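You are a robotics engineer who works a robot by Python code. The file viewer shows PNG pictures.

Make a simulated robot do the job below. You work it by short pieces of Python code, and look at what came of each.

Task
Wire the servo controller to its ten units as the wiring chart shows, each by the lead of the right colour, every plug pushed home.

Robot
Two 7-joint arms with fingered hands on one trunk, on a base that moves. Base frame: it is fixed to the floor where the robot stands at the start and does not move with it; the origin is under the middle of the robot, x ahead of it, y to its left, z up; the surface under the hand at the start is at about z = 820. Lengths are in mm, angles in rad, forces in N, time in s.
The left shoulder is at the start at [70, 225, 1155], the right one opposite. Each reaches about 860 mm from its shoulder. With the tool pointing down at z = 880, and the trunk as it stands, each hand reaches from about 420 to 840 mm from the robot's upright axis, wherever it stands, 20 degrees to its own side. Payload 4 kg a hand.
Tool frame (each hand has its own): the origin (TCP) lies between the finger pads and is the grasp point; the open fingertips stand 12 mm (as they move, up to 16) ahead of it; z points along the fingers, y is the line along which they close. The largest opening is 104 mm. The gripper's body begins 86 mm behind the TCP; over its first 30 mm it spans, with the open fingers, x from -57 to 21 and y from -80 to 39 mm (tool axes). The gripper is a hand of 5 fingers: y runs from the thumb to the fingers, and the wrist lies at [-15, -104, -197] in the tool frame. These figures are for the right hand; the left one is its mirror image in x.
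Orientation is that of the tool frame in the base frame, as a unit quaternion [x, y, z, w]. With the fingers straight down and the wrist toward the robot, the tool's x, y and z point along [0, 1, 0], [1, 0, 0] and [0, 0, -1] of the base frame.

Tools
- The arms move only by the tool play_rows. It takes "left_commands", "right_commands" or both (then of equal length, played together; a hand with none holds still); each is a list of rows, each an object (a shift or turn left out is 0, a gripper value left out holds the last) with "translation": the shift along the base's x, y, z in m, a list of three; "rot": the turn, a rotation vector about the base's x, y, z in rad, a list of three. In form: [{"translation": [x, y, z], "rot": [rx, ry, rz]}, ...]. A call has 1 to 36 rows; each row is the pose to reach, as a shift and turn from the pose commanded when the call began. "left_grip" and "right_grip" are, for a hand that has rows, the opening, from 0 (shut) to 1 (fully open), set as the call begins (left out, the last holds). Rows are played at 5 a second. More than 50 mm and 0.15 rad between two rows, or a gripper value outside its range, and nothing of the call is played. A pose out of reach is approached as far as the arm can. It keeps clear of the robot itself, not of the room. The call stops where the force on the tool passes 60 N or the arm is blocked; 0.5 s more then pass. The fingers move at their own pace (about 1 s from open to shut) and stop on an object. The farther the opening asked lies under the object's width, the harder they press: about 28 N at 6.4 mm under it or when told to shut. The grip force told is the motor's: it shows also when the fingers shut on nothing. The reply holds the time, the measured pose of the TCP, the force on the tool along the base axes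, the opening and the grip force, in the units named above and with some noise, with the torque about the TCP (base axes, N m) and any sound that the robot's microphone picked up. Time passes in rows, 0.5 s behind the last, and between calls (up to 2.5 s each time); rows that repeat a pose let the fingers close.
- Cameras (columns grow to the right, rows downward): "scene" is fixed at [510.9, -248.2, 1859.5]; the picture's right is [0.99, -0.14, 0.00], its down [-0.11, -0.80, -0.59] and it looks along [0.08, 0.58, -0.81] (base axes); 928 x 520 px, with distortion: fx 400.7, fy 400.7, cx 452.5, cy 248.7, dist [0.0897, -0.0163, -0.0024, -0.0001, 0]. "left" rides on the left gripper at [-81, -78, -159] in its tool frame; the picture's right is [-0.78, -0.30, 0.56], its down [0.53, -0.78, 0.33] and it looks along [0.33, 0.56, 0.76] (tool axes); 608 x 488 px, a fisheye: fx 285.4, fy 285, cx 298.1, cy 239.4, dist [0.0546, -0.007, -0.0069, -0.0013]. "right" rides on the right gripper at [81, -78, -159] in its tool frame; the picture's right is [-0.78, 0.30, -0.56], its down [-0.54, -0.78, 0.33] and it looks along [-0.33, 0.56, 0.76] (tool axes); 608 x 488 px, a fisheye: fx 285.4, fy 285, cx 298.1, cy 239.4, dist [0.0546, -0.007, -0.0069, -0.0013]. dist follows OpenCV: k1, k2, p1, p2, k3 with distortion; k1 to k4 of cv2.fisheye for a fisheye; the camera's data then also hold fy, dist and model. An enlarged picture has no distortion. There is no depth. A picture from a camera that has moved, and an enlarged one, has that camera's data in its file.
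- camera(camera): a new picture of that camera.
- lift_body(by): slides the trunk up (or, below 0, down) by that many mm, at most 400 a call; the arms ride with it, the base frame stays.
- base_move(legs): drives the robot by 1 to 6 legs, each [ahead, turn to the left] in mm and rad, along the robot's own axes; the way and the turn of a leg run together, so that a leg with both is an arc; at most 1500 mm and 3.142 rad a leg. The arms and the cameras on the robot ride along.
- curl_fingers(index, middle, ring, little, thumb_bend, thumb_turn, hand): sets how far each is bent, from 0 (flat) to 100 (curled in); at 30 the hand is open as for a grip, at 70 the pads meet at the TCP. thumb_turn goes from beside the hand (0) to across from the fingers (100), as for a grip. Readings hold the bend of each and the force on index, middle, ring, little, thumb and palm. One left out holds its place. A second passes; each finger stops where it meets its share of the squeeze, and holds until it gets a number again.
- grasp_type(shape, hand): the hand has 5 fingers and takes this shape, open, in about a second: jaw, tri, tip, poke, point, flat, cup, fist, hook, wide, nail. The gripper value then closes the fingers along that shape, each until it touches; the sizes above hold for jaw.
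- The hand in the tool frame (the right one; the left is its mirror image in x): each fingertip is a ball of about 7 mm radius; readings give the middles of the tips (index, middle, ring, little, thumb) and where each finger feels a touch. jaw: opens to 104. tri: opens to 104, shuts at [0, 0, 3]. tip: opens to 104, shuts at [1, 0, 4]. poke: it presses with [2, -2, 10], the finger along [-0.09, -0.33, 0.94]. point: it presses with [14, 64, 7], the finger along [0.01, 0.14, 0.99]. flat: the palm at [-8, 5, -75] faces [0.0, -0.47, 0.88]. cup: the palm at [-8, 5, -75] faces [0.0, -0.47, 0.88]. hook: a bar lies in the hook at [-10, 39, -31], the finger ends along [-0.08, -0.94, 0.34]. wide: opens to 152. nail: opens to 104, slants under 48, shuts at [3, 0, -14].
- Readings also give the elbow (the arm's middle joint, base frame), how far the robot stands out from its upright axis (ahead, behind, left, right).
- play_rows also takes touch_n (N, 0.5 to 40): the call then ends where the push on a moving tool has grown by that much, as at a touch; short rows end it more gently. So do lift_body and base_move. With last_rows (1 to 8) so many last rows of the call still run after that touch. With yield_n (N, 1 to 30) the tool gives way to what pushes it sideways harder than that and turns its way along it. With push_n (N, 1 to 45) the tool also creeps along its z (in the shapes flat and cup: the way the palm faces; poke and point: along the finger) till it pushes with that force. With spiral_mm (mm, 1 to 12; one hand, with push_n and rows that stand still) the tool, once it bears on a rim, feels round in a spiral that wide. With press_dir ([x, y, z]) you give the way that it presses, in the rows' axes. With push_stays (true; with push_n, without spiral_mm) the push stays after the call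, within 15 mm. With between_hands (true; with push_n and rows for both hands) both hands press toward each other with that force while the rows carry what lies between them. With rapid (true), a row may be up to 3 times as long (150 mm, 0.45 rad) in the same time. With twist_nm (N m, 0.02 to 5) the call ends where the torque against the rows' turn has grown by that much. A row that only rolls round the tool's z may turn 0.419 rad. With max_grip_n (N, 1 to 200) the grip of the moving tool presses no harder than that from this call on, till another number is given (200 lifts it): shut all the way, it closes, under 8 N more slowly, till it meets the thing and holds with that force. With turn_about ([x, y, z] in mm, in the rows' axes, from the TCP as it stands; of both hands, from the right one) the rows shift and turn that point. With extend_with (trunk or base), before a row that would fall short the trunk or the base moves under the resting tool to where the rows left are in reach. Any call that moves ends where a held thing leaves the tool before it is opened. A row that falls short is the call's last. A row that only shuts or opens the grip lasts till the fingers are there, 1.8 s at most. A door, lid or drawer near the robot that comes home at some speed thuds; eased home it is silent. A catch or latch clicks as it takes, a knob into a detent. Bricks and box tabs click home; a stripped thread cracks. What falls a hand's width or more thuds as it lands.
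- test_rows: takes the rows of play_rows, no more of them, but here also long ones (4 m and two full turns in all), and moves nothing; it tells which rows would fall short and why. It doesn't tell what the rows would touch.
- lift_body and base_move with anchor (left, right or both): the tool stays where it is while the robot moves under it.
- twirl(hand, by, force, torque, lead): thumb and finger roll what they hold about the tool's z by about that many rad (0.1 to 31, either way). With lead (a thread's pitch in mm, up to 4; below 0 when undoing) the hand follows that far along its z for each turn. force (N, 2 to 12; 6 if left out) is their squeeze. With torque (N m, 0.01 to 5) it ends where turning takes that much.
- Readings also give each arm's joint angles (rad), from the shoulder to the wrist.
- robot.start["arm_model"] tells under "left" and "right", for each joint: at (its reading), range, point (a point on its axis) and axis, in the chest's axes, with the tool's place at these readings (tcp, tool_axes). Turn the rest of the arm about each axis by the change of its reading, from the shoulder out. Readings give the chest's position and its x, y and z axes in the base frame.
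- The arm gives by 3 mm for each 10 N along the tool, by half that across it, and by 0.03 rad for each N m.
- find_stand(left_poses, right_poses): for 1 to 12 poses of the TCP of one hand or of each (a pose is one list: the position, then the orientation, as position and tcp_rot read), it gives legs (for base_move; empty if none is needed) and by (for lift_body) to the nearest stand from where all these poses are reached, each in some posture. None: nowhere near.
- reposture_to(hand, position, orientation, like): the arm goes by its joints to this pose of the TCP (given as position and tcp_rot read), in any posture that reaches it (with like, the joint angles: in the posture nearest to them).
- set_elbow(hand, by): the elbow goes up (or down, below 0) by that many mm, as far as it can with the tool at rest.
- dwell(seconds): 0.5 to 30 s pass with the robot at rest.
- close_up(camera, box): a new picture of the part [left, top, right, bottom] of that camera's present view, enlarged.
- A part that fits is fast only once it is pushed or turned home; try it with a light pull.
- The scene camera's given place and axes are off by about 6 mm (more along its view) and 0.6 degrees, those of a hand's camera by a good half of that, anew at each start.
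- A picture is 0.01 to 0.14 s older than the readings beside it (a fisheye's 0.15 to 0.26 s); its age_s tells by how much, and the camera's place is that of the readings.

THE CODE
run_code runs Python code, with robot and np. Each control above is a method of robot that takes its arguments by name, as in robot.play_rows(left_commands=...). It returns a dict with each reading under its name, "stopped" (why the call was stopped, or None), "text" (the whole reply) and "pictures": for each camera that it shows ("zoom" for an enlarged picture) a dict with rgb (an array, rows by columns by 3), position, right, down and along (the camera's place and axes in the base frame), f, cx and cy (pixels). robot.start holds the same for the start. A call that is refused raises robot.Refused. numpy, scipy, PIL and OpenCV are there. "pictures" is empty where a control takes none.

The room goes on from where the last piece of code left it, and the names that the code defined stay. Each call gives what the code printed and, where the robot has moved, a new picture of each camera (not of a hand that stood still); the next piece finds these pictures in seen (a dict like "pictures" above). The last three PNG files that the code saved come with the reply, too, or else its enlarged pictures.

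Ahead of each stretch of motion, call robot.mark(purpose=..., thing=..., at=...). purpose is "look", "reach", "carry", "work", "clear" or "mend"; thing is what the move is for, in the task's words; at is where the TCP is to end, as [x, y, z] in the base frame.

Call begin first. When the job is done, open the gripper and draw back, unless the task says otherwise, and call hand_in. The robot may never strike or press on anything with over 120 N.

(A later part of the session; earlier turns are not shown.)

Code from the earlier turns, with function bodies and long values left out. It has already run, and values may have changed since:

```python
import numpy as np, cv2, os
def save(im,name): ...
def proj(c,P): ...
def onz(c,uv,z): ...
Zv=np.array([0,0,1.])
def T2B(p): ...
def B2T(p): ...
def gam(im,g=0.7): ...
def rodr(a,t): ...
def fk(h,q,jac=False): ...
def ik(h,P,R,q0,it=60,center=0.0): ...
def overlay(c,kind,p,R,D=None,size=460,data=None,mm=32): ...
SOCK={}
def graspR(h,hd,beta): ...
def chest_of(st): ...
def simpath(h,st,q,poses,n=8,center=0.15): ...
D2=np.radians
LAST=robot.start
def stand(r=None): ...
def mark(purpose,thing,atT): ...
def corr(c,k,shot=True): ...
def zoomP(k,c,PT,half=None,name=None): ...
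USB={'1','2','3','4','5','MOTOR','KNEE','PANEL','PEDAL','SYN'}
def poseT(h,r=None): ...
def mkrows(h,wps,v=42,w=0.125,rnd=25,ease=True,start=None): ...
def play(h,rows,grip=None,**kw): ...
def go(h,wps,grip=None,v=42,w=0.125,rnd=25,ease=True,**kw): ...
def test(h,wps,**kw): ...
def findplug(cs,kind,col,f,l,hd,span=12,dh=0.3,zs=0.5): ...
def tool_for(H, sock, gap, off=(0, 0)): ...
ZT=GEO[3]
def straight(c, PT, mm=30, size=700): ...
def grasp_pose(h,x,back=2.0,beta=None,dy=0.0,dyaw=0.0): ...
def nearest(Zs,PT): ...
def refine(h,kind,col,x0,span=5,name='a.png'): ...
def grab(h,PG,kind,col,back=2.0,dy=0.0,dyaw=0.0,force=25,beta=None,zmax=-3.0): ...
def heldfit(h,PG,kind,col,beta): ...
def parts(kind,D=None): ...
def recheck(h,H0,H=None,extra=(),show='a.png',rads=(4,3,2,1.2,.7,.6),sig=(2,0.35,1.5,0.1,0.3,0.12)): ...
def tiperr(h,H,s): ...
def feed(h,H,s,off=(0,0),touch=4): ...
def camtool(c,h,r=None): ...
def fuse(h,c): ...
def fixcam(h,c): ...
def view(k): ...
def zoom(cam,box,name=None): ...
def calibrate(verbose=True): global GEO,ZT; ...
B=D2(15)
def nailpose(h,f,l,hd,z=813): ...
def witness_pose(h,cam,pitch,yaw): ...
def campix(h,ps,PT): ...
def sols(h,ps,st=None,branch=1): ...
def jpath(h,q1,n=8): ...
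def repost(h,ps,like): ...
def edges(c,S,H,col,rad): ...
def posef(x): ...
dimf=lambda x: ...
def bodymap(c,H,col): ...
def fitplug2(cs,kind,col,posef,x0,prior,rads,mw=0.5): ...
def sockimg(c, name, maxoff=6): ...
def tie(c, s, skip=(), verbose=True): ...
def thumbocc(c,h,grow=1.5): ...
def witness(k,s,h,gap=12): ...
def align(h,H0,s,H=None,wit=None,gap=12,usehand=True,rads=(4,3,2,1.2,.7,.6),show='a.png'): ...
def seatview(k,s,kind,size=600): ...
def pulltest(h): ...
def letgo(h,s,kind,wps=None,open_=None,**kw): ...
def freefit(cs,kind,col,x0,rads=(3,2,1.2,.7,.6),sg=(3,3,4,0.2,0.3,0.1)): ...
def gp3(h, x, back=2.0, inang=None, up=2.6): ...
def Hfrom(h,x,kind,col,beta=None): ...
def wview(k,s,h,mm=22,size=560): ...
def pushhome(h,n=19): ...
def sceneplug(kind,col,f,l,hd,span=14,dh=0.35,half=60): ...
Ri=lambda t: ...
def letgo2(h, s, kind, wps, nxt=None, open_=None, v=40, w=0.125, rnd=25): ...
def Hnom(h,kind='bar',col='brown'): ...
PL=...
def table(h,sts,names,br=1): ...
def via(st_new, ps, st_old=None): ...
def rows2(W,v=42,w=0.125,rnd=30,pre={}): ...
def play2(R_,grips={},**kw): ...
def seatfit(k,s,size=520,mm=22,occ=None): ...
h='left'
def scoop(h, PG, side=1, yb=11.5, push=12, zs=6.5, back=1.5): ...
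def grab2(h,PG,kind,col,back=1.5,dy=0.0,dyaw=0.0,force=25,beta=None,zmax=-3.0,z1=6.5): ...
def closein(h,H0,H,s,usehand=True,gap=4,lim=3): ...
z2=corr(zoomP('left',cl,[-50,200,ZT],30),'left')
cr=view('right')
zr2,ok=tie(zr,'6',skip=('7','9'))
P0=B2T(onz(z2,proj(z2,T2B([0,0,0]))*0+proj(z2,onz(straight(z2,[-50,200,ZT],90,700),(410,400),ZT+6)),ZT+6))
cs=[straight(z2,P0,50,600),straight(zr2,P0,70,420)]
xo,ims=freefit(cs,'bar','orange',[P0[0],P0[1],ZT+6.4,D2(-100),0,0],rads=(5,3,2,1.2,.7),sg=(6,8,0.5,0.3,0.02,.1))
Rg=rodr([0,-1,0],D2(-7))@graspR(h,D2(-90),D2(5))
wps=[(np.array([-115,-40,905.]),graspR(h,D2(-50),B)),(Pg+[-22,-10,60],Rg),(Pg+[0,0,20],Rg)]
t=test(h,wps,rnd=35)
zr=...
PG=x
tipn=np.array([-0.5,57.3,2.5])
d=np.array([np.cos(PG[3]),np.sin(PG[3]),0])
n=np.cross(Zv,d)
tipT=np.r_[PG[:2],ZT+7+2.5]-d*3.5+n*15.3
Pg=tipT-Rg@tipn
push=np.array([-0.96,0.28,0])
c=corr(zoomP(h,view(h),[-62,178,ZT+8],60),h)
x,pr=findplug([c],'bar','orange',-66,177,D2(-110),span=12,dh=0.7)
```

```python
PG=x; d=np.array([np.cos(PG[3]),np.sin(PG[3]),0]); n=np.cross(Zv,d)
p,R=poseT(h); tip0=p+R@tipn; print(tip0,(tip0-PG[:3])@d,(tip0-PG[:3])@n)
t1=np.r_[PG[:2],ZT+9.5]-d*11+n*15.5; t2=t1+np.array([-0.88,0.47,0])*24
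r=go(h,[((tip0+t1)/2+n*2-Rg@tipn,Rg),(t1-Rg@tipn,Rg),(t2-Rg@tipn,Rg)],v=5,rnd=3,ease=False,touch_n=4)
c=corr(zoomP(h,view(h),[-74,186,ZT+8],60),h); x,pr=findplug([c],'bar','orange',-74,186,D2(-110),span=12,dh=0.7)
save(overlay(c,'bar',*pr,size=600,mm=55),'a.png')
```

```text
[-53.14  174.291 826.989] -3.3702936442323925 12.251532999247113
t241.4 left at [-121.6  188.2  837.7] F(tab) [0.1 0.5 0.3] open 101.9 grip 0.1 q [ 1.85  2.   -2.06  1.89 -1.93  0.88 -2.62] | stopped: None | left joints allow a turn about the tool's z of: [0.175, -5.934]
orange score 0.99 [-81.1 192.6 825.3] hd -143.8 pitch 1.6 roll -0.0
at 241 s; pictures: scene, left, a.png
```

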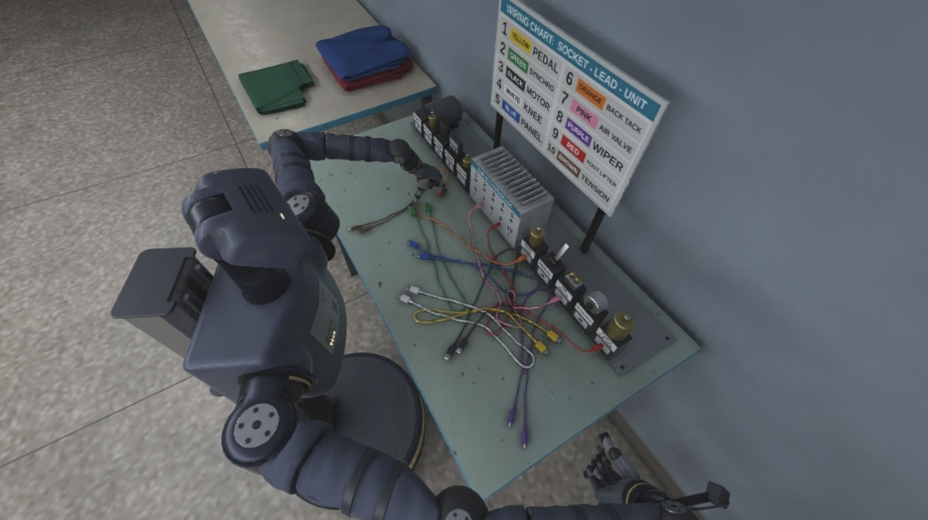

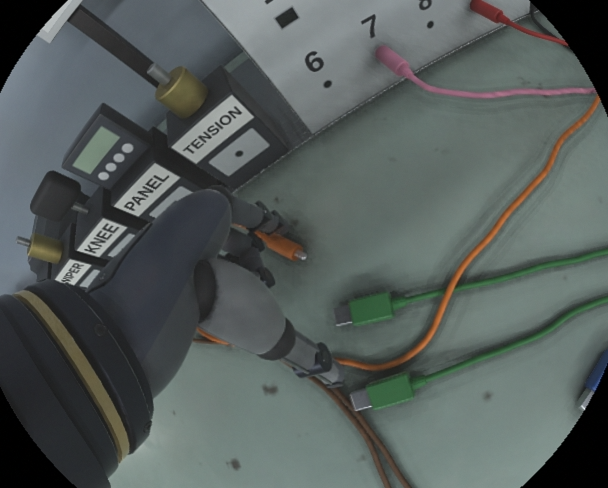

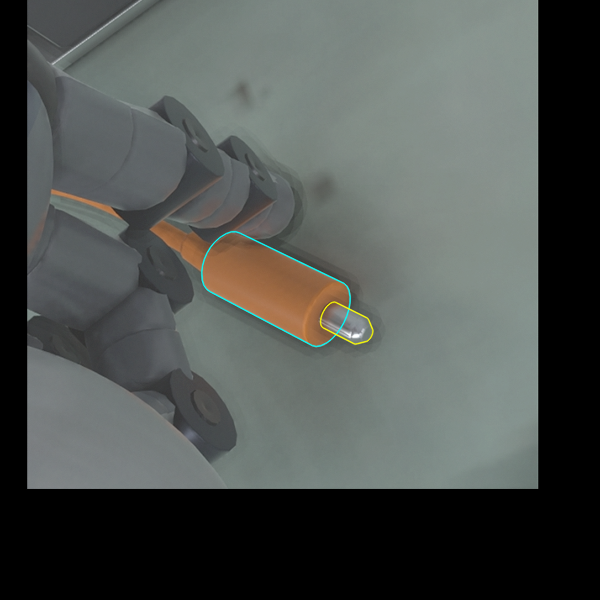

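```python
PG=x
def showsols(h,ps,st=None):
    cp,cR=chest_of(stand() if st is None else st)
    for br in (1,-1):
        o=sols(h,ps,st,br)
        for s in o[::2]: print(br,int(round(np.degrees(s[0]))),s[1].round(2),'m%.2f'%s[2],(cR@s[3]+cp).round())
tgt,Rg2=grasp_pose(h,PG,back=3,beta=D2(13)); showsols(h,(tgt,Rg2))
p,R=poseT(h)
t=test(h,[(p+[0,0,25],R),(tgt+[-10,0,40],Rg2),(tgt,Rg2)])
print(t['text'])
```

```text
1 -80 [ 0.3   0.71  0.88  1.15 -2.24  1.94  2.  ] m0.07 [-350.  159.  922.]
1 -60 [ 0.12  0.84  0.71  1.15 -1.92  1.77  2.1 ] m0.24 [-376.  204.  940.]
1 -40 [-0.06  0.99  0.55  1.15 -1.63  1.58  2.14] m0.43 [-393.  243.  974.]
1 -20 [-0.23  1.15  0.41  1.15 -1.34  1.38  2.13] m0.63 [-400.  272. 1020.]
1 0 [-0.43  1.32  0.3   1.15 -1.03  1.2   2.05] m0.73 [-394.  288. 1072.]
1 20 [-0.82  1.5   0.39  1.15 -0.68  1.05  1.91] m0.33 [-377.  289. 1124.]
1 40 [-0.44  1.69 -0.29  1.15 -0.28  0.96  1.7 ] m0.71 [-351.  274. 1170.]
1 60 [-0.71  1.86 -0.32  1.15  0.15  0.95  1.46] m0.44 [-318.  246. 1204.]
1 80 [-0.9   2.04 -0.44  1.15  0.56  1.02  1.24] m0.26 [-284.  207. 1222.]
1 100 [2.07 0.95 2.55 1.15 0.93 1.15 1.08] m0.02 [-252.  163. 1222.]
1 110 [1.98 0.87 2.47 1.15 1.09 1.23 1.02] m0.09 [-237.  141. 1215.]
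-1 -80 [ 0.3   0.71  0.88  1.15  0.9  -1.94 -1.14] m0.07 [-350.  159.  922.]
-1 -60 [ 0.12  0.84  0.71  1.15  1.22 -1.77 -1.04] m0.24 [-376.  204.  940.]
-1 -40 [-0.06  0.99  0.55  1.15  1.51 -1.57 -1.  ] m0.43 [-393.  243.  974.]
-1 -20 [-0.23  1.15  0.41  1.15  1.8  -1.38 -1.02] m0.63 [-400.  272. 1020.]
-1 0 [-0.43  1.32  0.3   1.15  2.11 -1.2  -1.09] m0.73 [-394.  288. 1072.]
-1 20 [-0.82  1.5   0.39  1.15  2.46 -1.05 -1.23] m0.33 [-377.  289. 1124.]
-1 70 [-0.81  1.95 -0.38  1.15 -2.78 -0.97 -1.79] m0.08 [-301.  228. 1215.]
-1 90 [-0.98  2.12 -0.52  1.15 -2.39 -1.08 -1.99] m0.17 [-267.  186. 1224.]
-1 100 [-1.07  2.2  -0.59  1.15 -2.21 -1.15 -2.06] m0.08 [-252.  163. 1222.]
-1 120 [ 1.89  0.8   2.39  1.15 -1.89 -1.32 -2.16] m0.18 [-225.  119. 1204.]
11 rows: every row is in reach
left fingertips at the last pose, as now bent (base frame): [[655.0, 709.0, 810.0], [612.0, 759.0, 856.0], [619.0, 776.0, 861.0], [625.0, 787.0, 864.0], [554.0, 772.0, 810.0]]
every row is in reach
left fingertips at the last pose, as now bent (base frame): [[655.0, 709.0, 810.0], [612.0, 759.0, 856.0], [619.0, 776.0, 861.0], [625.0, 787.0, 864.0], [554.0, 772.0, 810.0]]
at 241 s; pictures: scene
```

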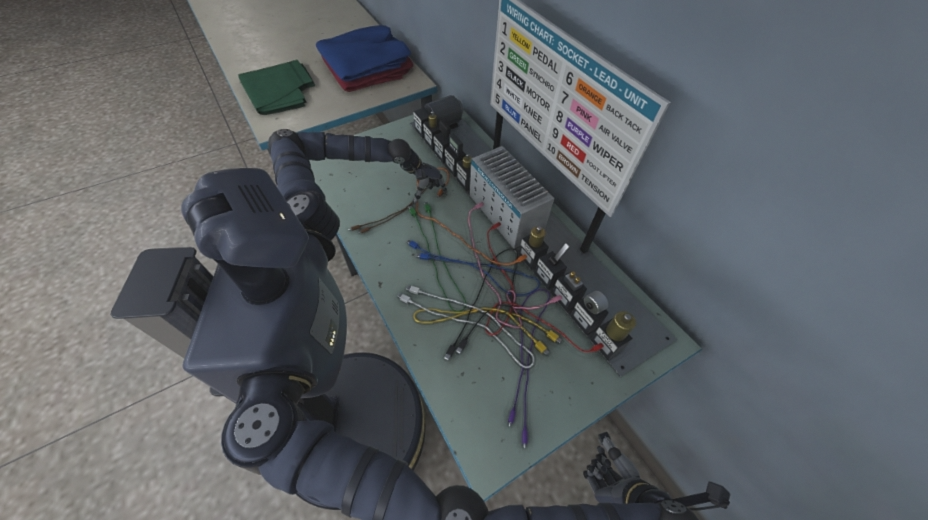

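```python
PL.update(B1=(-400,198,-182),B2=(-373,173,-180),O1=(-81,192,-144))
def brange(h,ps,br,st=None):
    cp,cR=chest_of(stand() if st is None else st); o=[s for s in sols(h,ps,st,br) if s[3][2]+cp[2]>980 and -0.6<s[0]<1.1]
    if not o: return 'none'
    return ' | '.join('%3d q5 %5.2f q6 %5.2f q7 %5.2f'%(round(np.degrees(s[0])),*s[1][4:]) for s in (o[0],o[len(o)//2],o[-1]))
for n in ['O1','6','7','B1','B2','10','TENS','U1','U2','8','WIPER','K','3','MOTOR','Y','1','PEDAL','G1','2','W1','BL','5']:
    ps=nailpose(h,*PL[n]) if n in PL else tool_for(Hnom(h,'usb' if n in USB else 'bar'),n,-12)
    print('%-6s -1: %-100s +1: %s'%(n,brange(h,ps,-1),brange(h,ps,1)))
```

```text
O1     -1: -30 q5  1.67 q6 -1.50 q7 -0.99 |   0 q5  2.13 q6 -1.23 q7 -1.09 |  30 q5  2.67 q6 -1.03 q7 -1.32     +1: -30 q5 -1.47 q6  1.50 q7  2.15 |  20 q5 -0.66 q6  1.09 q7  1.91 |  60 q5  0.15 q6  0.99 q7  1.48
6      -1: -30 q5  0.34 q6 -1.99 q7  2.17 |  20 q5  1.04 q6 -1.57 q7  2.68 |  60 q5  1.47 q6 -1.07 q7  2.84     +1: -30 q5 -2.80 q6  1.99 q7 -0.97 |  20 q5 -2.10 q6  1.57 q7 -0.47 |  60 q5 -1.67 q6  1.07 q7 -0.30
7      -1: -20 q5  0.53 q6 -2.00 q7  2.39 |  20 q5  1.09 q6 -1.61 q7  2.75 |  60 q5  1.53 q6 -1.11 q7  2.89     +1: -20 q5 -2.61 q6  2.00 q7 -0.75 |  20 q5 -2.05 q6  1.62 q7 -0.39 |  60 q5 -1.61 q6  1.11 q7 -0.25
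B1     -1: -20 q5  1.71 q6 -1.90 q7 -1.45 |  20 q5  2.08 q6 -1.34 q7 -1.64 |  60 q5  2.67 q6 -0.92 q7 -2.11     +1: -20 q5 -1.43 q6  1.90 q7  1.69 |  20 q5 -1.06 q6  1.34 q7  1.50 |  60 q5 -0.47 q6  0.92 q7  1.03
B2     -1: -20 q5  1.73 q6 -1.82 q7 -1.34 |  10 q5  2.00 q6 -1.39 q7 -1.47 |  60 q5  2.74 q6 -0.86 q7 -2.06     +1: -20 q5 -1.41 q6  1.82 q7  1.80 |  10 q5 -1.14 q6  1.39 q7  1.67 |  60 q5 -0.40 q6  0.86 q7  1.09
10     -1:   0 q5  0.95 q6 -1.93 q7  2.79 |  20 q5  1.24 q6 -1.72 q7  2.90 |  40 q5  1.50 q6 -1.48 q7  2.95     +1:   0 q5 -2.19 q6  1.93 q7 -0.35 |  20 q5 -1.90 q6  1.72 q7 -0.24 |  40 q5 -1.65 q6  1.48 q7 -0.19
TENS   -1: -30 q5  0.32 q6 -1.83 q7  2.00 |  20 q5  0.97 q6 -1.44 q7  2.51 |  60 q5  1.37 q6 -0.97 q7  2.72     +1: -30 q5 -2.82 q6  1.83 q7 -1.14 |  20 q5 -2.18 q6  1.44 q7 -0.63 |  60 q5 -1.77 q6  0.97 q7 -0.42
U1     -1: -20 q5  0.73 q6 -1.00 q7  1.04 |  20 q5  0.93 q6 -0.63 q7  1.49 |  60 q5  0.70 q6 -0.25 q7  2.28     +1: -20 q5 -2.41 q6  1.00 q7 -2.10 |  20 q5 -2.22 q6  0.63 q7 -1.65 |  60 q5 -2.44 q6  0.25 q7 -0.86
U2     -1: -30 q5  0.48 q6 -1.17 q7  1.28 |  10 q5  0.83 q6 -0.90 q7  1.68 |  50 q5  1.10 q6 -0.55 q7  2.04     +1: -30 q5 -2.66 q6  1.17 q7 -1.86 |  10 q5 -2.31 q6  0.91 q7 -1.47 |  50 q5 -2.04 q6  0.55 q7 -1.10
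8      -1: -10 q5  0.73 q6 -1.97 q7  2.59 |  20 q5  1.14 q6 -1.66 q7  2.82 |  50 q5  1.49 q6 -1.28 q7  2.92     +1: -10 q5 -2.42 q6  1.97 q7 -0.56 |  20 q5 -2.00 q6  1.66 q7 -0.32 |  50 q5 -1.65 q6  1.28 q7 -0.22
WIPER  -1: -30 q5  0.41 q6 -1.32 q7  1.53 |  20 q5  1.03 q6 -1.03 q7  1.89 |  60 q5  1.55 q6 -0.69 q7  2.02     +1: -30 q5 -2.74 q6  1.32 q7 -1.61 |  20 q5 -2.11 q6  1.03 q7 -1.25 |  60 q5 -1.60 q6  0.69 q7 -1.12
K      -1: -20 q5  0.62 q6 -1.07 q7  1.01 |  10 q5  0.52 q6 -0.81 q7  1.51 |  40 q5  0.18 q6 -0.63 q7  2.21     +1: -20 q5 -2.52 q6  1.07 q7 -2.14 |  10 q5 -2.63 q6  0.81 q7 -1.63 |  30 q5 -2.82 q6  0.67 q7 -1.19
3      -1:   0 q5  0.97 q6 -1.97 q7  2.65 |  30 q5  1.35 q6 -1.60 q7  2.82 |  50 q5  1.57 q6 -1.34 q7  2.84     +1:   0 q5 -2.17 q6  1.97 q7 -0.49 |  30 q5 -1.79 q6  1.60 q7 -0.33 |  50 q5 -1.57 q6  1.34 q7 -0.30
MOTOR  -1: -30 q5  0.50 q6 -1.06 q7  1.31 |  10 q5  1.07 q6 -0.91 q7  1.49 |  40 q5  1.54 q6 -0.76 q7  1.54     +1: -30 q5 -2.64 q6  1.06 q7 -1.83 |  10 q5 -2.07 q6  0.91 q7 -1.66 |  40 q5 -1.61 q6  0.76 q7 -1.60
Y      -1: -30 q5  0.30 q6 -1.55 q7  1.84 |  10 q5  0.81 q6 -1.32 q7  2.21 |  50 q5  1.25 q6 -0.95 q7  2.45     +1: -30 q5 -2.84 q6  1.55 q7 -1.31 |  10 q5 -2.34 q6  1.32 q7 -0.93 |  50 q5 -1.89 q6  0.95 q7 -0.69
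1      -1: -10 q5  0.75 q6 -1.96 q7  2.38 |  20 q5  1.14 q6 -1.63 q7  2.62 |  60 q5  1.57 q6 -1.11 q7  2.74     +1: -10 q5 -2.39 q6  1.96 q7 -0.76 |  20 q5 -2.00 q6  1.63 q7 -0.52 |  60 q5 -1.57 q6  1.11 q7 -0.40
PEDAL  -1: -10 q5  0.84 q6 -1.97 q7  2.73 |  20 q5  1.34 q6 -1.76 q7  2.85 |  50 q5  1.81 q6 -1.53 q7  2.84     +1: -10 q5 -2.30 q6  1.97 q7 -0.41 |  20 q5 -1.80 q6  1.76 q7 -0.30 |  50 q5 -1.33 q6  1.53 q7 -0.30
G1     -1:  10 q5  1.54 q6 -1.92 q7 -2.61 |  40 q5  1.90 q6 -1.55 q7 -2.66 |  60 q5  2.15 q6 -1.32 q7 -2.78     +1:  10 q5 -1.61 q6  1.92 q7  0.53 |  40 q5 -1.25 q6  1.55 q7  0.48 |  60 q5 -0.99 q6  1.32 q7  0.37
2      -1:   0 q5  0.93 q6 -1.92 q7  2.57 |  30 q5  1.30 q6 -1.56 q7  2.75 |  60 q5  1.63 q6 -1.16 q7  2.80     +1:   0 q5 -2.21 q6  1.92 q7 -0.57 |  30 q5 -1.84 q6  1.56 q7 -0.39 |  60 q5 -1.52 q6  1.16 q7 -0.35
W1     -1: -20 q5  1.74 q6 -1.65 q7 -1.13 |  10 q5  2.02 q6 -1.22 q7 -1.27 |  50 q5  2.65 q6 -0.77 q7 -1.76     +1: -20 q5 -1.41 q6  1.65 q7  2.01 |  10 q5 -1.13 q6  1.22 q7  1.87 |  50 q5 -0.49 q6  0.77 q7  1.38
BL     -1: -10 q5  1.76 q6 -1.87 q7 -1.66 |  30 q5  2.16 q6 -1.34 q7 -1.88 |  60 q5  2.59 q6 -1.04 q7 -2.21     +1: -10 q5 -1.38 q6  1.87 q7  1.48 |  30 q5 -0.98 q6  1.34 q7  1.26 |  60 q5 -0.55 q6  1.04 q7  0.93
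5      -1:  10 q5  1.18 q6 -1.91 q7  2.83 |  30 q5  1.44 q6 -1.68 q7  2.90 |  40 q5  1.57 q6 -1.55 q7  2.90     +1:  10 q5 -1.96 q6  1.91 q7 -0.31 |  30 q5 -1.70 q6  1.68 q7 -0.25 |  40 q5 -1.57 q6  1.55 q7 -0.24
at 241 s; pictures: none, as the robot has not moved
```

```python
def handpts(h):
    sx=1 if h=='right' else -1
    return np.array([[x*sx,y,z] for x in (-58,24) for y in (-68,65) for z in (-129,10)]+[[81*sx,-78,-159],[-15*sx,-104,-197]],float)
def flipsim(h,qA,qB,n=16):
    cp,cR=chest_of(stand()); out=[]
    for t in np.linspace(0,1,n+1):
        P,R,ps=fk(h,qA+(qB-qA)*t); pts=(cR@(P[:,None]+R@handpts(h).T)).T+cp; out.append(np.r_[cR@P+cp,pts[:,0].max(),pts[:,2].min()])
    return np.array(out)
def flipped(h,q,ps):
    # same shoulder family, other wrist branch, for the pose ps
    cp,cR=chest_of(stand()); best=None
    for s in sols(h,ps,None,-int(np.sign(q[5]))):
        if not -0.3<s[0]<0.6: continue
        q0=s[1].copy(); q1,e,_=ik(h,cR.T@(np.array(ps[0],float)-cp),cR.T@ps[1],np.r_[q[:4],q0[4:]])
        if e<0.5 and (best is None or np.abs(q1-q).sum()<np.abs(best-q).sum()): best=q1
    return best
q=np.array(LAST['left_joint angles']); p,R=poseT(h)
for A,Bp in (((-200,200,900),(-170,200,900)),((-240,220,930),(-200,210,920)),((-280,240,950),(-240,220,930))):
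    qA=simpath(h,stand(),q,[(A,R)])[0][0]; qB=flipped(h,qA,(Bp,Rg2)); o=flipsim(h,qA,qB)
    print(A,qA.round(2),qB.round(2),'max f',o[:,3].max().round(),'min z',o[:,4].min().round()); print(o[::2,:3].round().tolist())
```

```text
(-200, 200, 900) [ 0.81  2.25 -1.41  2.14 -1.63  0.44 -2.58] [ 0.83  1.99 -1.38  1.6   2.66 -0.97 -1.26] max f 1.0 min z 828.0
[[-200.0, 200.0, 900.0], [-152.0, 152.0, 935.0], [-87.0, 162.0, 985.0], [-38.0, 226.0, 1015.0], [-28.0, 309.0, 1004.0], [-59.0, 364.0, 956.0], [-112.0, 359.0, 899.0], [-156.0, 293.0, 871.0], [-170.0, 200.0, 900.0]]
(-240, 220, 930) [ 1.09  2.41 -1.5   2.19 -1.51  0.64 -2.82] [ 1.12  2.08 -1.51  1.67  2.49 -1.07 -1.15] max f -21.0 min z 858.0
[[-240.0, 220.0, 930.0], [-183.0, 163.0, 976.0], [-117.0, 170.0, 1039.0], [-67.0, 236.0, 1077.0], [-52.0, 323.0, 1064.0], [-76.0, 380.0, 1006.0], [-124.0, 374.0, 935.0], [-172.0, 306.0, 896.0], [-200.0, 210.0, 920.0]]
(-280, 240, 950) [ 1.51  2.55 -1.54  2.21 -1.53  1.02 -2.97] [ 1.47  2.21 -1.63  1.76  2.28 -1.23 -1.02] max f -36.0 min z 881.0
[[-279.0, 239.0, 950.0], [-219.0, 163.0, 1012.0], [-159.0, 160.0, 1101.0], [-109.0, 229.0, 1159.0], [-84.0, 327.0, 1149.0], [-93.0, 395.0, 1073.0], [-132.0, 392.0, 976.0], [-187.0, 320.0, 916.0], [-240.0, 220.0, 930.0]]
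at 241 s; pictures: none, as the robot has not moved
```

```python
p,R=poseT(h)
mark('reach','orange lead, second plug',tgt)
RA=rodr([0,1,0],D2(-14))@R
wps=[(p+[2,-2,26],R),(np.array([-215,205,950.]),RA)]
rows=mkrows(h,wps,v=30); r=play(h,rows,grip=None)
r0=LAST; qA=np.array(LAST['left_joint angles']); qF=flipped(h,qA,(tgt+[-20,0,70],Rg2)); print(qF.round(2))
cp,cR=chest_of(stand())
for a,q6 in ((0,-0.3),(0,-0.6),(0.4,-0.6),(0.4,-1.0)):
    qB=np.r_[qA[:4]+(qF[:4]-qA[:4])*a,qF[4],q6,qF[6]]; o=flipsim(h,qA,qB); print(a,q6,'max f',o[:,3].max().round(),'min z',o[:,4].min().round(),o[::2,:3].round().tolist())
```

```text
t243.5 left at [-217.   205.9  950. ] F(tab) [-0.5  0.2  1.1] open 101.9 grip 0.2 q [ 1.78  2.5  -1.69  2.29 -1.83  0.92 -2.82] | stopped: None | left joints allow a turn about the tool's z of: [0.0, -6.283]
[ 1.72  1.76 -1.94  1.34  2.28 -1.16 -1.04]
0 -0.3 max f -84.0 min z 927.0 [[-217.0, 205.0, 951.0], [-215.0, 109.0, 1002.0], [-207.0, 66.0, 1090.0], [-189.0, 83.0, 1173.0], [-162.0, 138.0, 1213.0], [-136.0, 194.0, 1199.0], [-123.0, 216.0, 1146.0], [-130.0, 190.0, 1093.0], [-157.0, 131.0, 1074.0]]
0 -0.6 max f -78.0 min z 927.0 [[-217.0, 205.0, 951.0], [-209.0, 110.0, 1008.0], [-196.0, 74.0, 1100.0], [-174.0, 102.0, 1178.0], [-146.0, 165.0, 1203.0], [-125.0, 219.0, 1168.0], [-124.0, 226.0, 1098.0], [-150.0, 178.0, 1039.0], [-199.0, 100.0, 1033.0]]
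0.4 -0.6 max f -4.0 min z 927.0 [[-217.0, 205.0, 951.0], [-198.0, 118.0, 1003.0], [-170.0, 91.0, 1088.0], [-131.0, 127.0, 1159.0], [-90.0, 199.0, 1175.0], [-61.0, 262.0, 1132.0], [-56.0, 277.0, 1055.0], [-74.0, 236.0, 992.0], [-107.0, 161.0, 982.0]]
0.4 -1.0 max f -16.0 min z 905.0 [[-217.0, 205.0, 951.0], [-190.0, 119.0, 1011.0], [-156.0, 102.0, 1101.0], [-115.0, 155.0, 1164.0], [-78.0, 239.0, 1160.0], [-64.0, 298.0, 1090.0], [-81.0, 294.0, 996.0], [-127.0, 227.0, 936.0], [-186.0, 137.0, 949.0]]
at 243 s; pictures: scene, left
```

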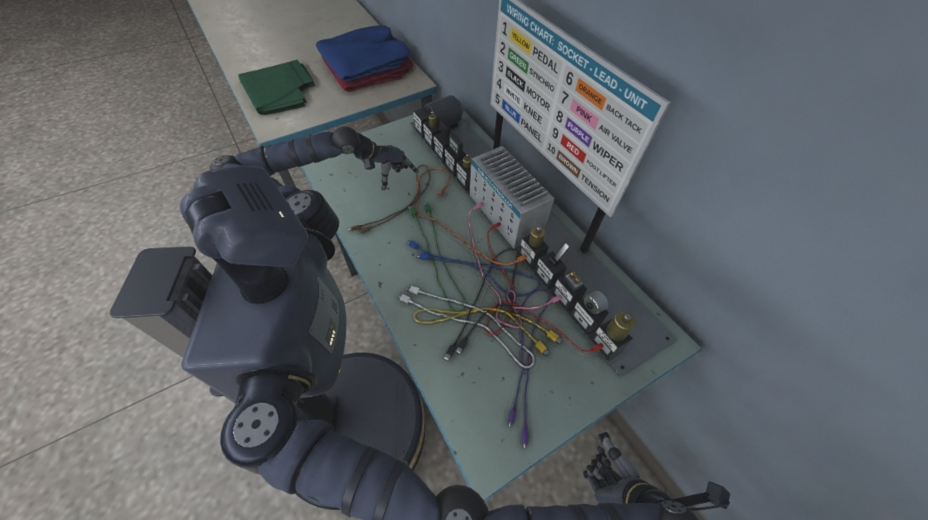

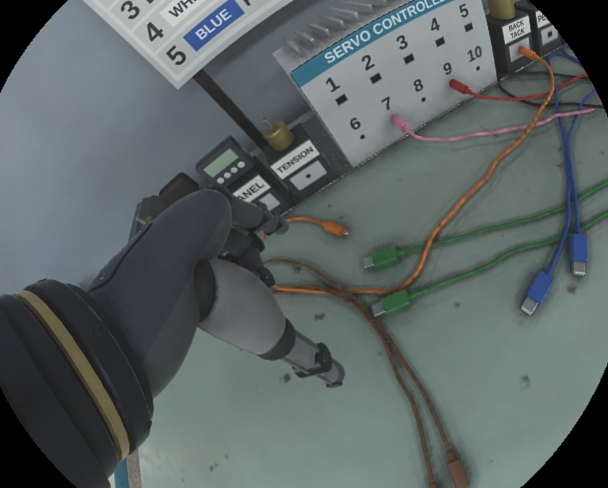

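```python
qB=np.r_[qA[:4]+(qF[:4]-qA[:4])*0.1,qF[4],-0.45,qF[6]]; o=flipsim(h,qA,qB); print(o[:,3].max(),o[:,4].min())
P,R,_=fk(h,qB); psB=(cR@P+cp,cR@R); print(psB[0])
r=repost(h,psB,qB)
if r['left_joint angles'][5]<0:
    wps=[(tgt+[-35,-10,85],Rg2),(tgt+[-6,0,40],Rg2)]
    t=test(h,wps,rnd=30)
    if 'every row is in reach' in t['text']:
        r=go(h,wps,grip=21/104,rnd=30)
        PG=refine(h,'bar','orange',PG,name='b.png')
        zr=corr(zoomP('right',view('right'),[-40,230,ZT+100],24),'right'); zr,ok=tie(zr,'TENS')
        save(gam(straight(zr,[-40,230,ZT+100],110,700)['rgb']),'a.png')
```

```text
-62.599297919942956 927.1423121106116
[-152.331  131.137 1040.534]
t249.0 left at [-150.5  131.4 1039.4] F(tab) [-0.  -0.5  0.7] open 101.9 grip 0.1 q [ 1.8   2.42 -1.72  2.19  2.24 -0.47 -1.  ] | stopped: None | 
10 rows: every row is in reach
left fingertips at the last pose, as now bent (base frame): [[649.0, 707.0, 852.0], [605.0, 757.0, 898.0], [612.0, 773.0, 903.0], [618.0, 784.0, 906.0], [547.0, 769.0, 852.0]]
t251.6 left at [-85.6 196.1 854.1] F(tab) [-0.2 -0.   0.7] open 21.5 grip 0.0 q [ 1.51  1.68 -1.88  1.24  2.44 -1.08 -1.17] | stopped: None | left joints allow a turn about the tool's z of: [1.222, -4.014]
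orange score 0.87 [-80.9 190.7 825.3] hd -146.6 pitch -0.3 roll -0.0
in tool [ 6.8  7.8 27.8]
tie right ['1 0.6', 'TENS 1.1', '2 0.6', 'PANEL 1.2', 'KNEE 0.8'] spread [0.4 0.1 0.3 0.1 0.5]
at 252 s; pictures: scene, left, b.png, a.png
```

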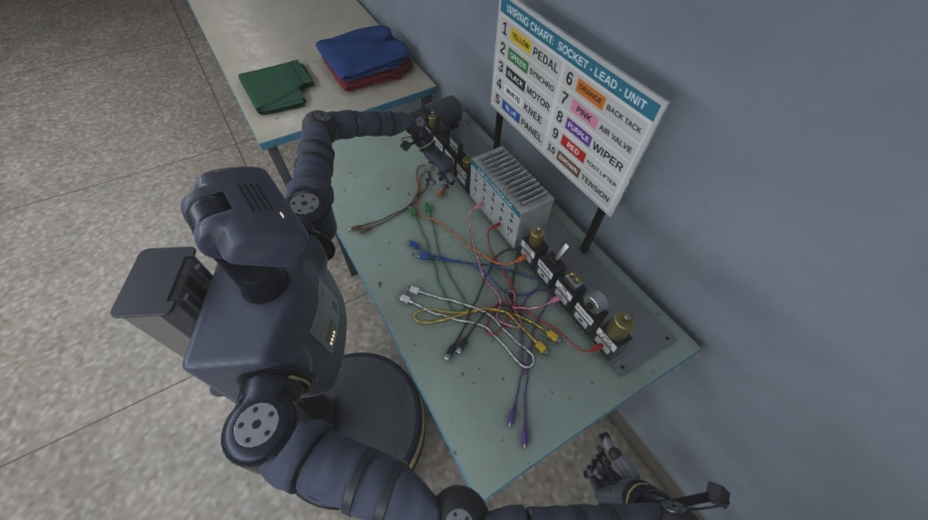

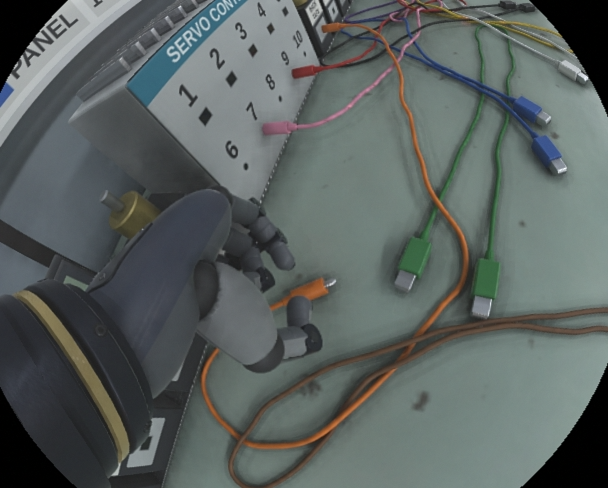

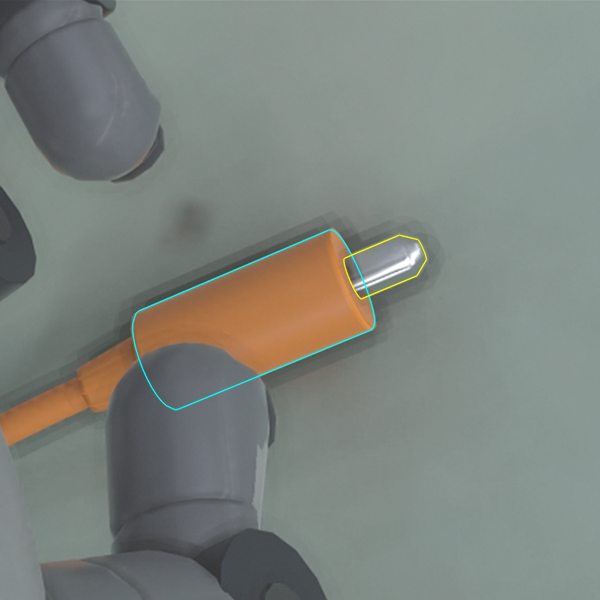

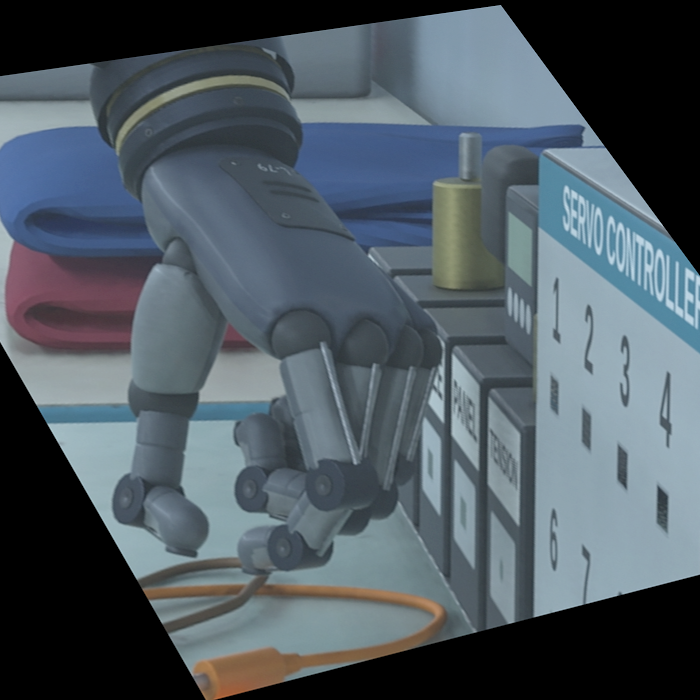

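```python
tgt,Rg=grasp_pose(h,PG,back=2.5,beta=D2(13))
r=go(h,[(tgt+[0,0,14],Rg)],v=10)
PG=refine(h,'bar','orange',PG,name='b.png')
H0=grab2(h,PG,'bar','orange',back=2.5,beta=D2(13))
```

```text
t253.0 left at [-78.8 191.4 826.3] F(tab) [0.3 0.1 0.7] open 21.5 grip 0.1 q [ 1.46  1.6  -1.94  1.17  2.53 -1.06 -1.28] | stopped: None | left joints allow a turn about the tool's z of: [1.047, -4.014]
orange score 0.92 [-80.3 190.6 824.4] hd -145.8 pitch 0.3 roll 0.0
in tool [-1.4 -0.7  2.1]
t255.0 left at [-77.2 191.4 814. ] F(tab) [-0.1  0.1 -0.2] open 21.7 grip 0.1 q [ 1.43  1.57 -1.96  1.14  2.59 -1.04 -1.32] | stopped: stopped in row 7 (left hand): the force on the tool changed by as much as was asked; the commanded pose now lies on the row's line, as far along as the tool got | left_touch: [-, -, -, -, [2.4, -21.6, -6.8]] ; left joints allow a turn about the tool's z of: [0.873, -3.84] ; stopped in row 7 (left hand): the force on the tool changed by as much as was asked; the commanded pose now lies on the row's line, as far along as the tool got
t257.2 left at [-77.5 191.2 811.9] F(tab) [-0.3  0.4  2.4] open 7.7 grip 25.4 q [ 1.43  1.57 -1.96  1.13  2.6  -1.04 -1.32] | stopped: None | left_mean force: [0.3, 0.08, 3.37] ; left_touch: [[-3.0, 5.7, -13.5], -, -, -, [-3.0, -7.6, -14.8]] ; right_mean force: [-0.19, -0.21, 0.17] ; left joints allow a turn about the tool's z of: [0.873, -3.84]
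[-4.3, 9.1, -14.5] [-3.0, -11.7, -15.9] [21.9, 0.0, 0.0, 0.0, 21.6, 0.0]
orange score 0.91 [-80.4 191.1 825. ] hd -148.3 pitch -0.0 roll 0.0
in hand: centre [ -5.9   -0.67 -11.81] pinch in plug [-2.9 -0.7  2.8] yaw pitch roll [-2.3  0.3  0.2] sd [0.18 0.19 0.34] [0.5 0.9 0.1]
at 257 s; pictures: scene, left, b.png, a.png
```

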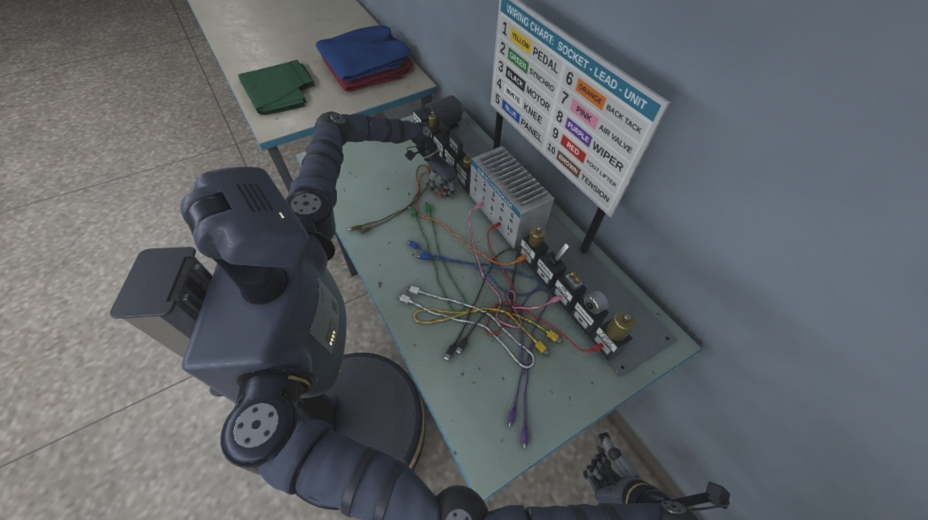

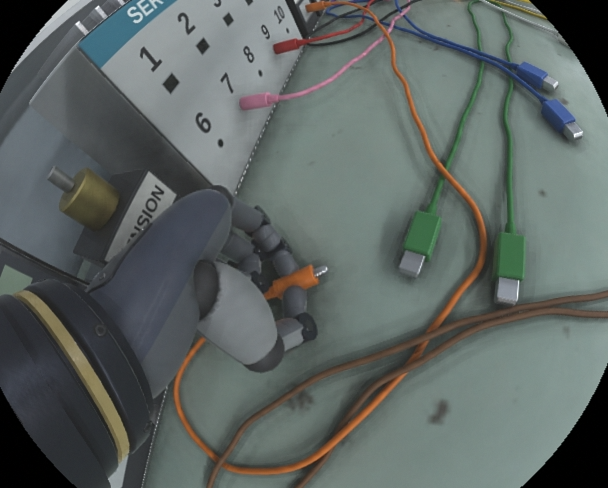

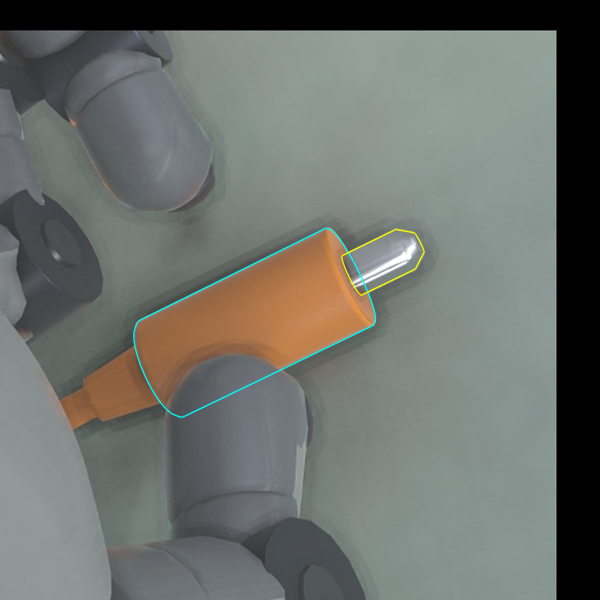

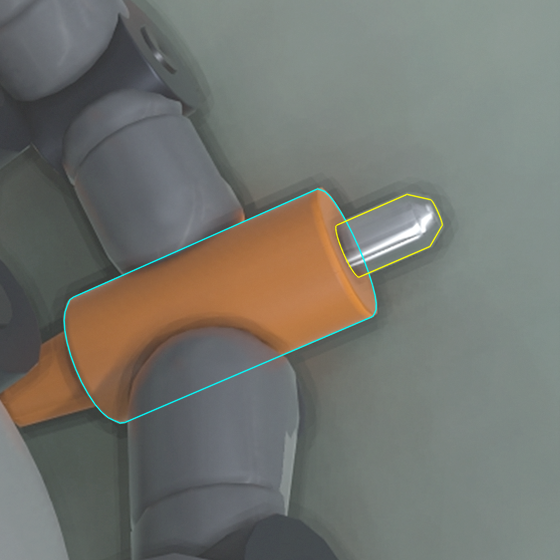

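```python
p,R=poseT(h); b13=D2(13)
mark('carry','orange lead, second plug to socket 6',tool_for(H0,'6',-9)[0])
Pt,Rt=tool_for(H0,'6',38)
wps=[(p+[-3,-2,24],R),(np.array([-118,140,862.]),graspR(h,D2(-110),b13)),(np.array([-112,75,866.]),graspR(h,D2(-45),b13)),(Pt+[-12,-6,3],graspR(h,D2(-5),b13)),(Pt,Rt)]
t=test(h,wps,v=24,rnd=22)
if 'every row is in reach' in t['text']:
    r=go(h,wps,v=24,rnd=22)
    H=recheck(h,H0,show='b.png',sig=(2,0.6,1.5,0.1,0.3,0.12))
    Pt,Rt=tool_for(H,'6',12); r=go(h,[(Pt,Rt)],v=12,w=0.05)
    H=align(h,H0,'6',H,gap=12,usehand=False)
```

```text
24 rows: every row is in reach
left fingertips at the last pose, as now bent (base frame): [[655.0, 663.0, 864.0], [639.0, 643.0, 903.0], [625.0, 633.0, 906.0], [614.0, 628.0, 909.0], [662.0, 644.0, 865.0]]
t262.3 left at [-61.3  94.9 848.9] F(tab) [-0.1  0.4 -0.3] open 7.1 grip 24.8 q [ 1.28  1.31 -1.59  1.82  0.93 -1.78  2.7 ] | stopped: None | left_touch: [[-3.2, 5.6, -14.1], -, -, -, [-2.5, -7.7, -14.4]] ; left joints allow a turn about the tool's z of: [2.094, -0.524]
in hand: centre [ -5.8   -0.82 -10.93] pinch in plug [-2.8 -0.8  3.8] yaw pitch roll [-1.7 -0.7  0.2] sd [0.2  0.22 0.38] [1.  1.8 0.1]
t263.8 left at [-36.7  95.1 849.9] F(tab) [ 0.3  0.7 -1. ] open 7.2 grip 25.1 q [ 1.29  1.27 -1.57  1.73  0.92 -1.76  2.63] | stopped: None | left_touch: [[-3.7, 6.1, -13.0], -, -, -, [-3.2, -6.6, -14.5]] ; left joints allow a turn about the tool's z of: [1.92, -0.524]
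tie right ['1 0.3', '6 0.1', 'TENS 0.4', '2 0.3', 'PANEL 0.2', '3 0.3', '8 0.1', '4 0.4'] spread [0.1 0.1 0.2 0.2 0.1 0.1 0.1 0.2]
in hand [ -5.3  -0.8 -10.9] ypr [-1.5 -0.4  0.2] delta [-1.   0.  -0.2] sd [1.  0.6 0.1] [0.6 1.  0.6]
tip depth -13.7 left -1.1 up -0.3 | yaw 0.1 pitch 0.3 roll 0.3
at 264 s; pictures: scene, left, b.png, a.png
```

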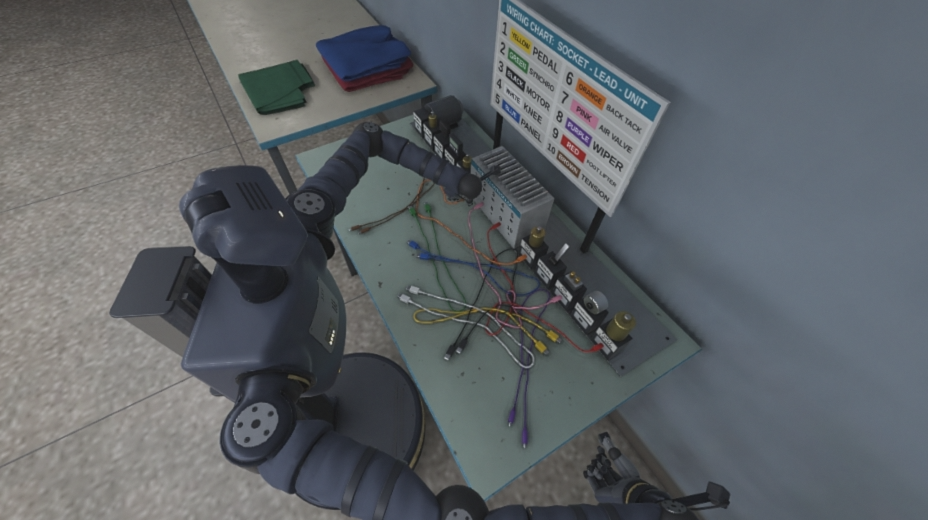

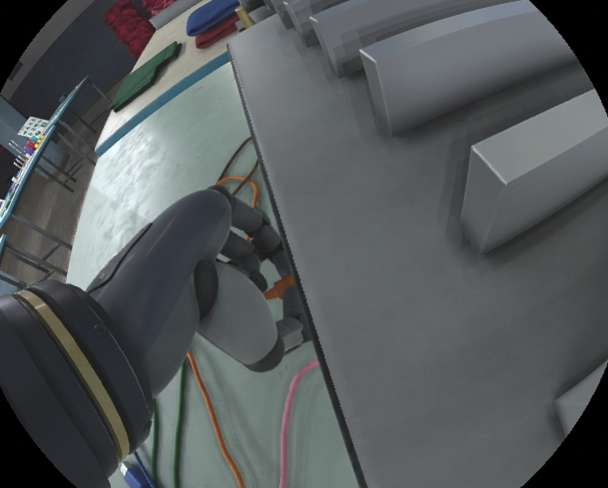

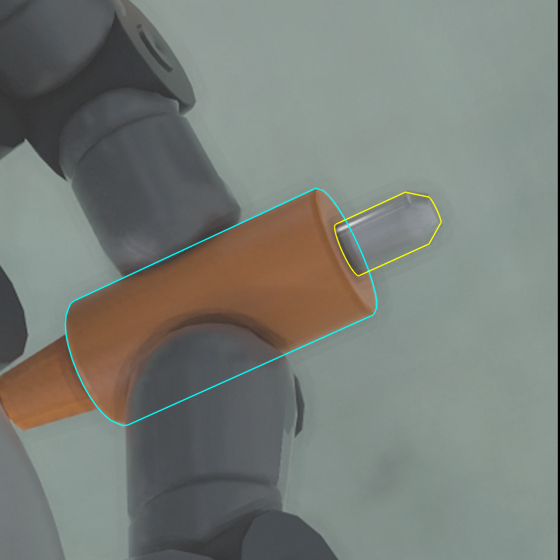

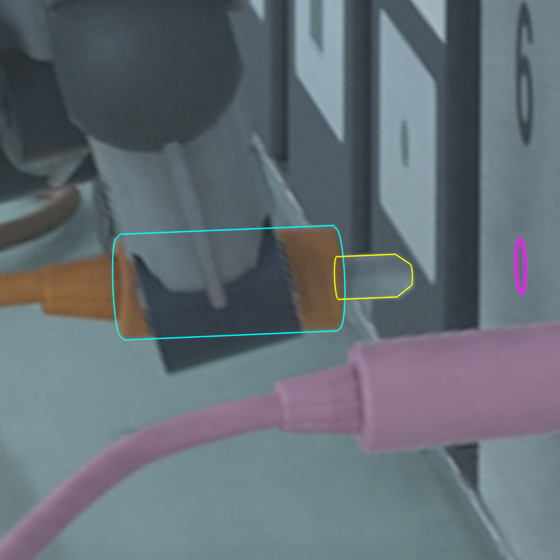

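```python
def witness(k,s,h,gap=12):
    z=zoomP(k,view(k),SOCK[s]+[-15,0,0],20 if k!='scene' else 45); c,ok=tie(corr(z,k,False),s,skip=(s,) if gap<3 else ())
    PT=SOCK[s]+[-10-gap,0,0]; dist=np.linalg.norm(T2B(PT)-c['position']); sc=min(8,max(4,2400/dist)); cW=straight(c,PT,50,int(100*sc)); cW['occ']=thumbocc(cW,h); cW['sig']=0.25; cW['tied']=ok
    return cW
H=closein(h,H0,H,'6',usehand=False)
```

```text
t265.1 left at [-27.4  96.6 850.7] F(tab) [ 0.4 -0.3 -0.6] open 6.9 grip 25.1 q [ 1.29  1.25 -1.57  1.68  0.93 -1.75  2.6 ] | stopped: None | left_touch: [[-3.7, 5.4, -12.8], -, -, -, [-2.9, -6.4, -15.0]] ; left joints allow a turn about the tool's z of: [1.92, -0.698]
tie right ['6 3.4', 'TENS 0.2', '2 0.2', '3 0.3', '8 0.1', '4 0.4'] spread [3.  0.1 0.  0.1 0.1 0.2]
in hand [ -5.1  -0.8 -11. ] ypr [-1.4  0.1  0.2] delta [-0.4  0.   0.1] sd [1.  0.6 0.1] [0.6 1.  0.6]
tip depth -3.6 left -0.2 up -0.3 | yaw 0.2 pitch -0.9 roll 0.1
t266.9 left at [-21.4  96.5 851.5] F(tab) [ 0.7  0.6 -0.6] open 6.9 grip 25.6 q [ 1.29  1.24 -1.56  1.66  0.92 -1.74  2.59] | stopped: stopped in row 7 (left hand): the force on the tool changed by as much as was asked; the commanded pose now lies on the row's line, as far along as the tool got | left_touch: [[-3.2, 5.2, -12.8], -, -, -, [-3.7, -6.6, -13.8]] ; left joints allow a turn about the tool's z of: [1.92, -0.698] ; stopped in row 7 (left hand): the force on the tool changed by as much as was asked; the commanded pose now lies on the row's line, as far along as the tool got
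tip depth 1.8 left 0.3 up 0.9 | yaw 0.2 pitch -0.1 roll 0.2
at 267 s; pictures: scene, left, a.png, b.png
```

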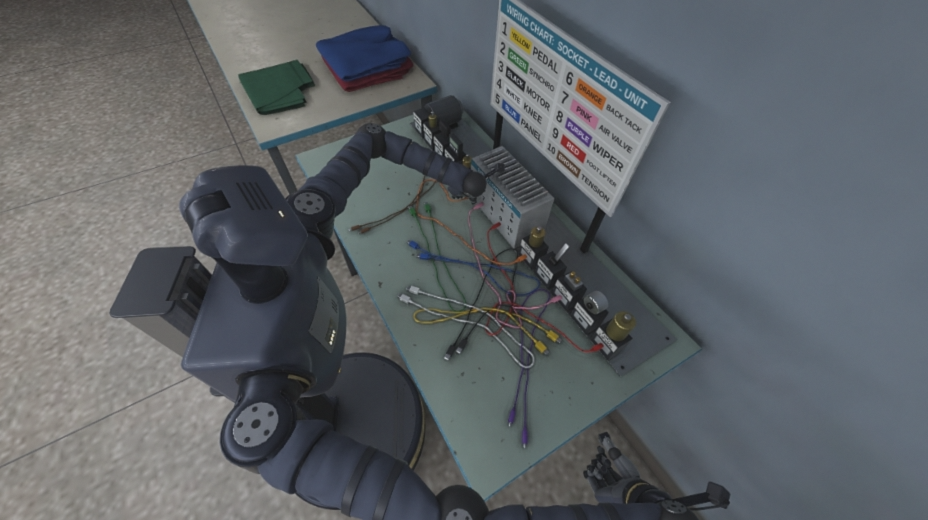

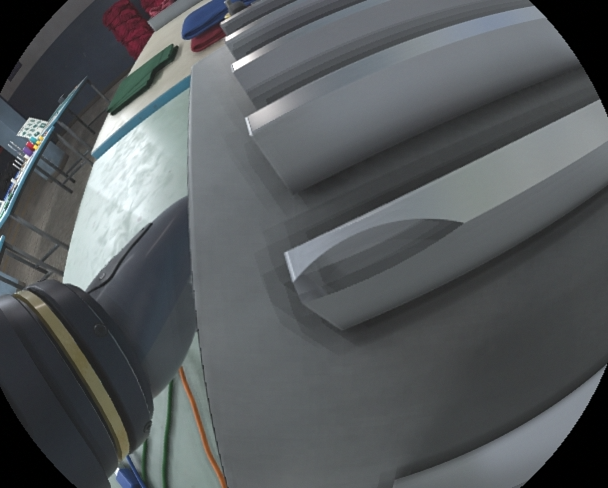

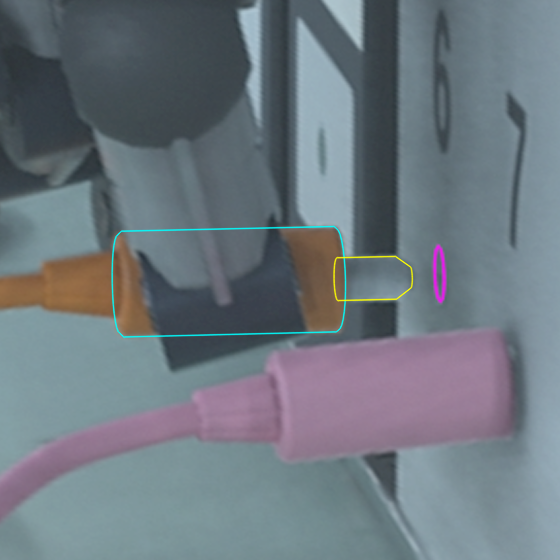

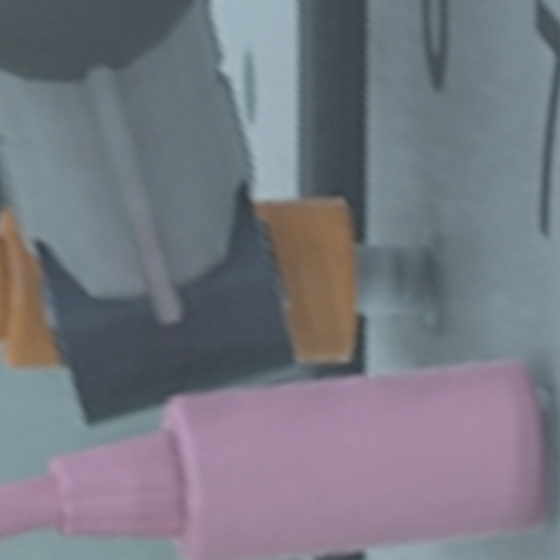

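```python
snap,d=pushhome(h)
if snap: d=pulltest(h)
save(np.hstack([seatfit('right','6',occ=h),seatfit('right','7'),seatfit('right','9'),]),'a.png')
```

```text
t269.2 left at [-12.8  97.5 851. ] F(tab) [-16.4  -0.8   0.4] open 7.0 grip 25.2 q [ 1.29  1.22 -1.56  1.6   0.91 -1.73  2.56] | stopped: None | left_mean force: [-12.65, -6.2, -0.05] ; left_touch: [[-2.2, 4.5, -13.2], -, -, -, [-0.5, -7.1, -13.8]] ; right_mean force: [0.05, 0.01, -0.09] ; left joints allow a turn about the tool's z of: [1.92, -0.698] ; heard: snap
push: went [ 8.6  1.  -0.5] snap True
t270.6 left at [-16.3  96.  850.9] F(tab) [ 4.1 -2.1 -0.1] open 7.0 grip 25.2 q [ 1.28  1.23 -1.55  1.64  0.91 -1.74  2.58] | stopped: None | left_mean force: [0.35, -1.58, 0.29] ; left_touch: [[-3.6, 5.1, -13.4], -, -, -, [-4.9, -6.6, -14.8]] ; right_mean force: [-0.17, 0.06, -0.15] ; left joints allow a turn about the tool's z of: [1.92, -0.698]
pull: went [-3.6 -1.6 -0.1]
6 tied True gap -0.23 dz -0.07 yaw 1.3 droop -0.3 [0.16 0.3  0.17]
7 tied True gap 0.87 dz -0.40 yaw 1.2 droop 3.7 [0.16 0.3  0.12]
9 tied True gap -0.09 dz -0.20 yaw 1.4 droop 2.3 [0.17 0.3  0.13]
at 271 s; pictures: scene, left, a.png
```

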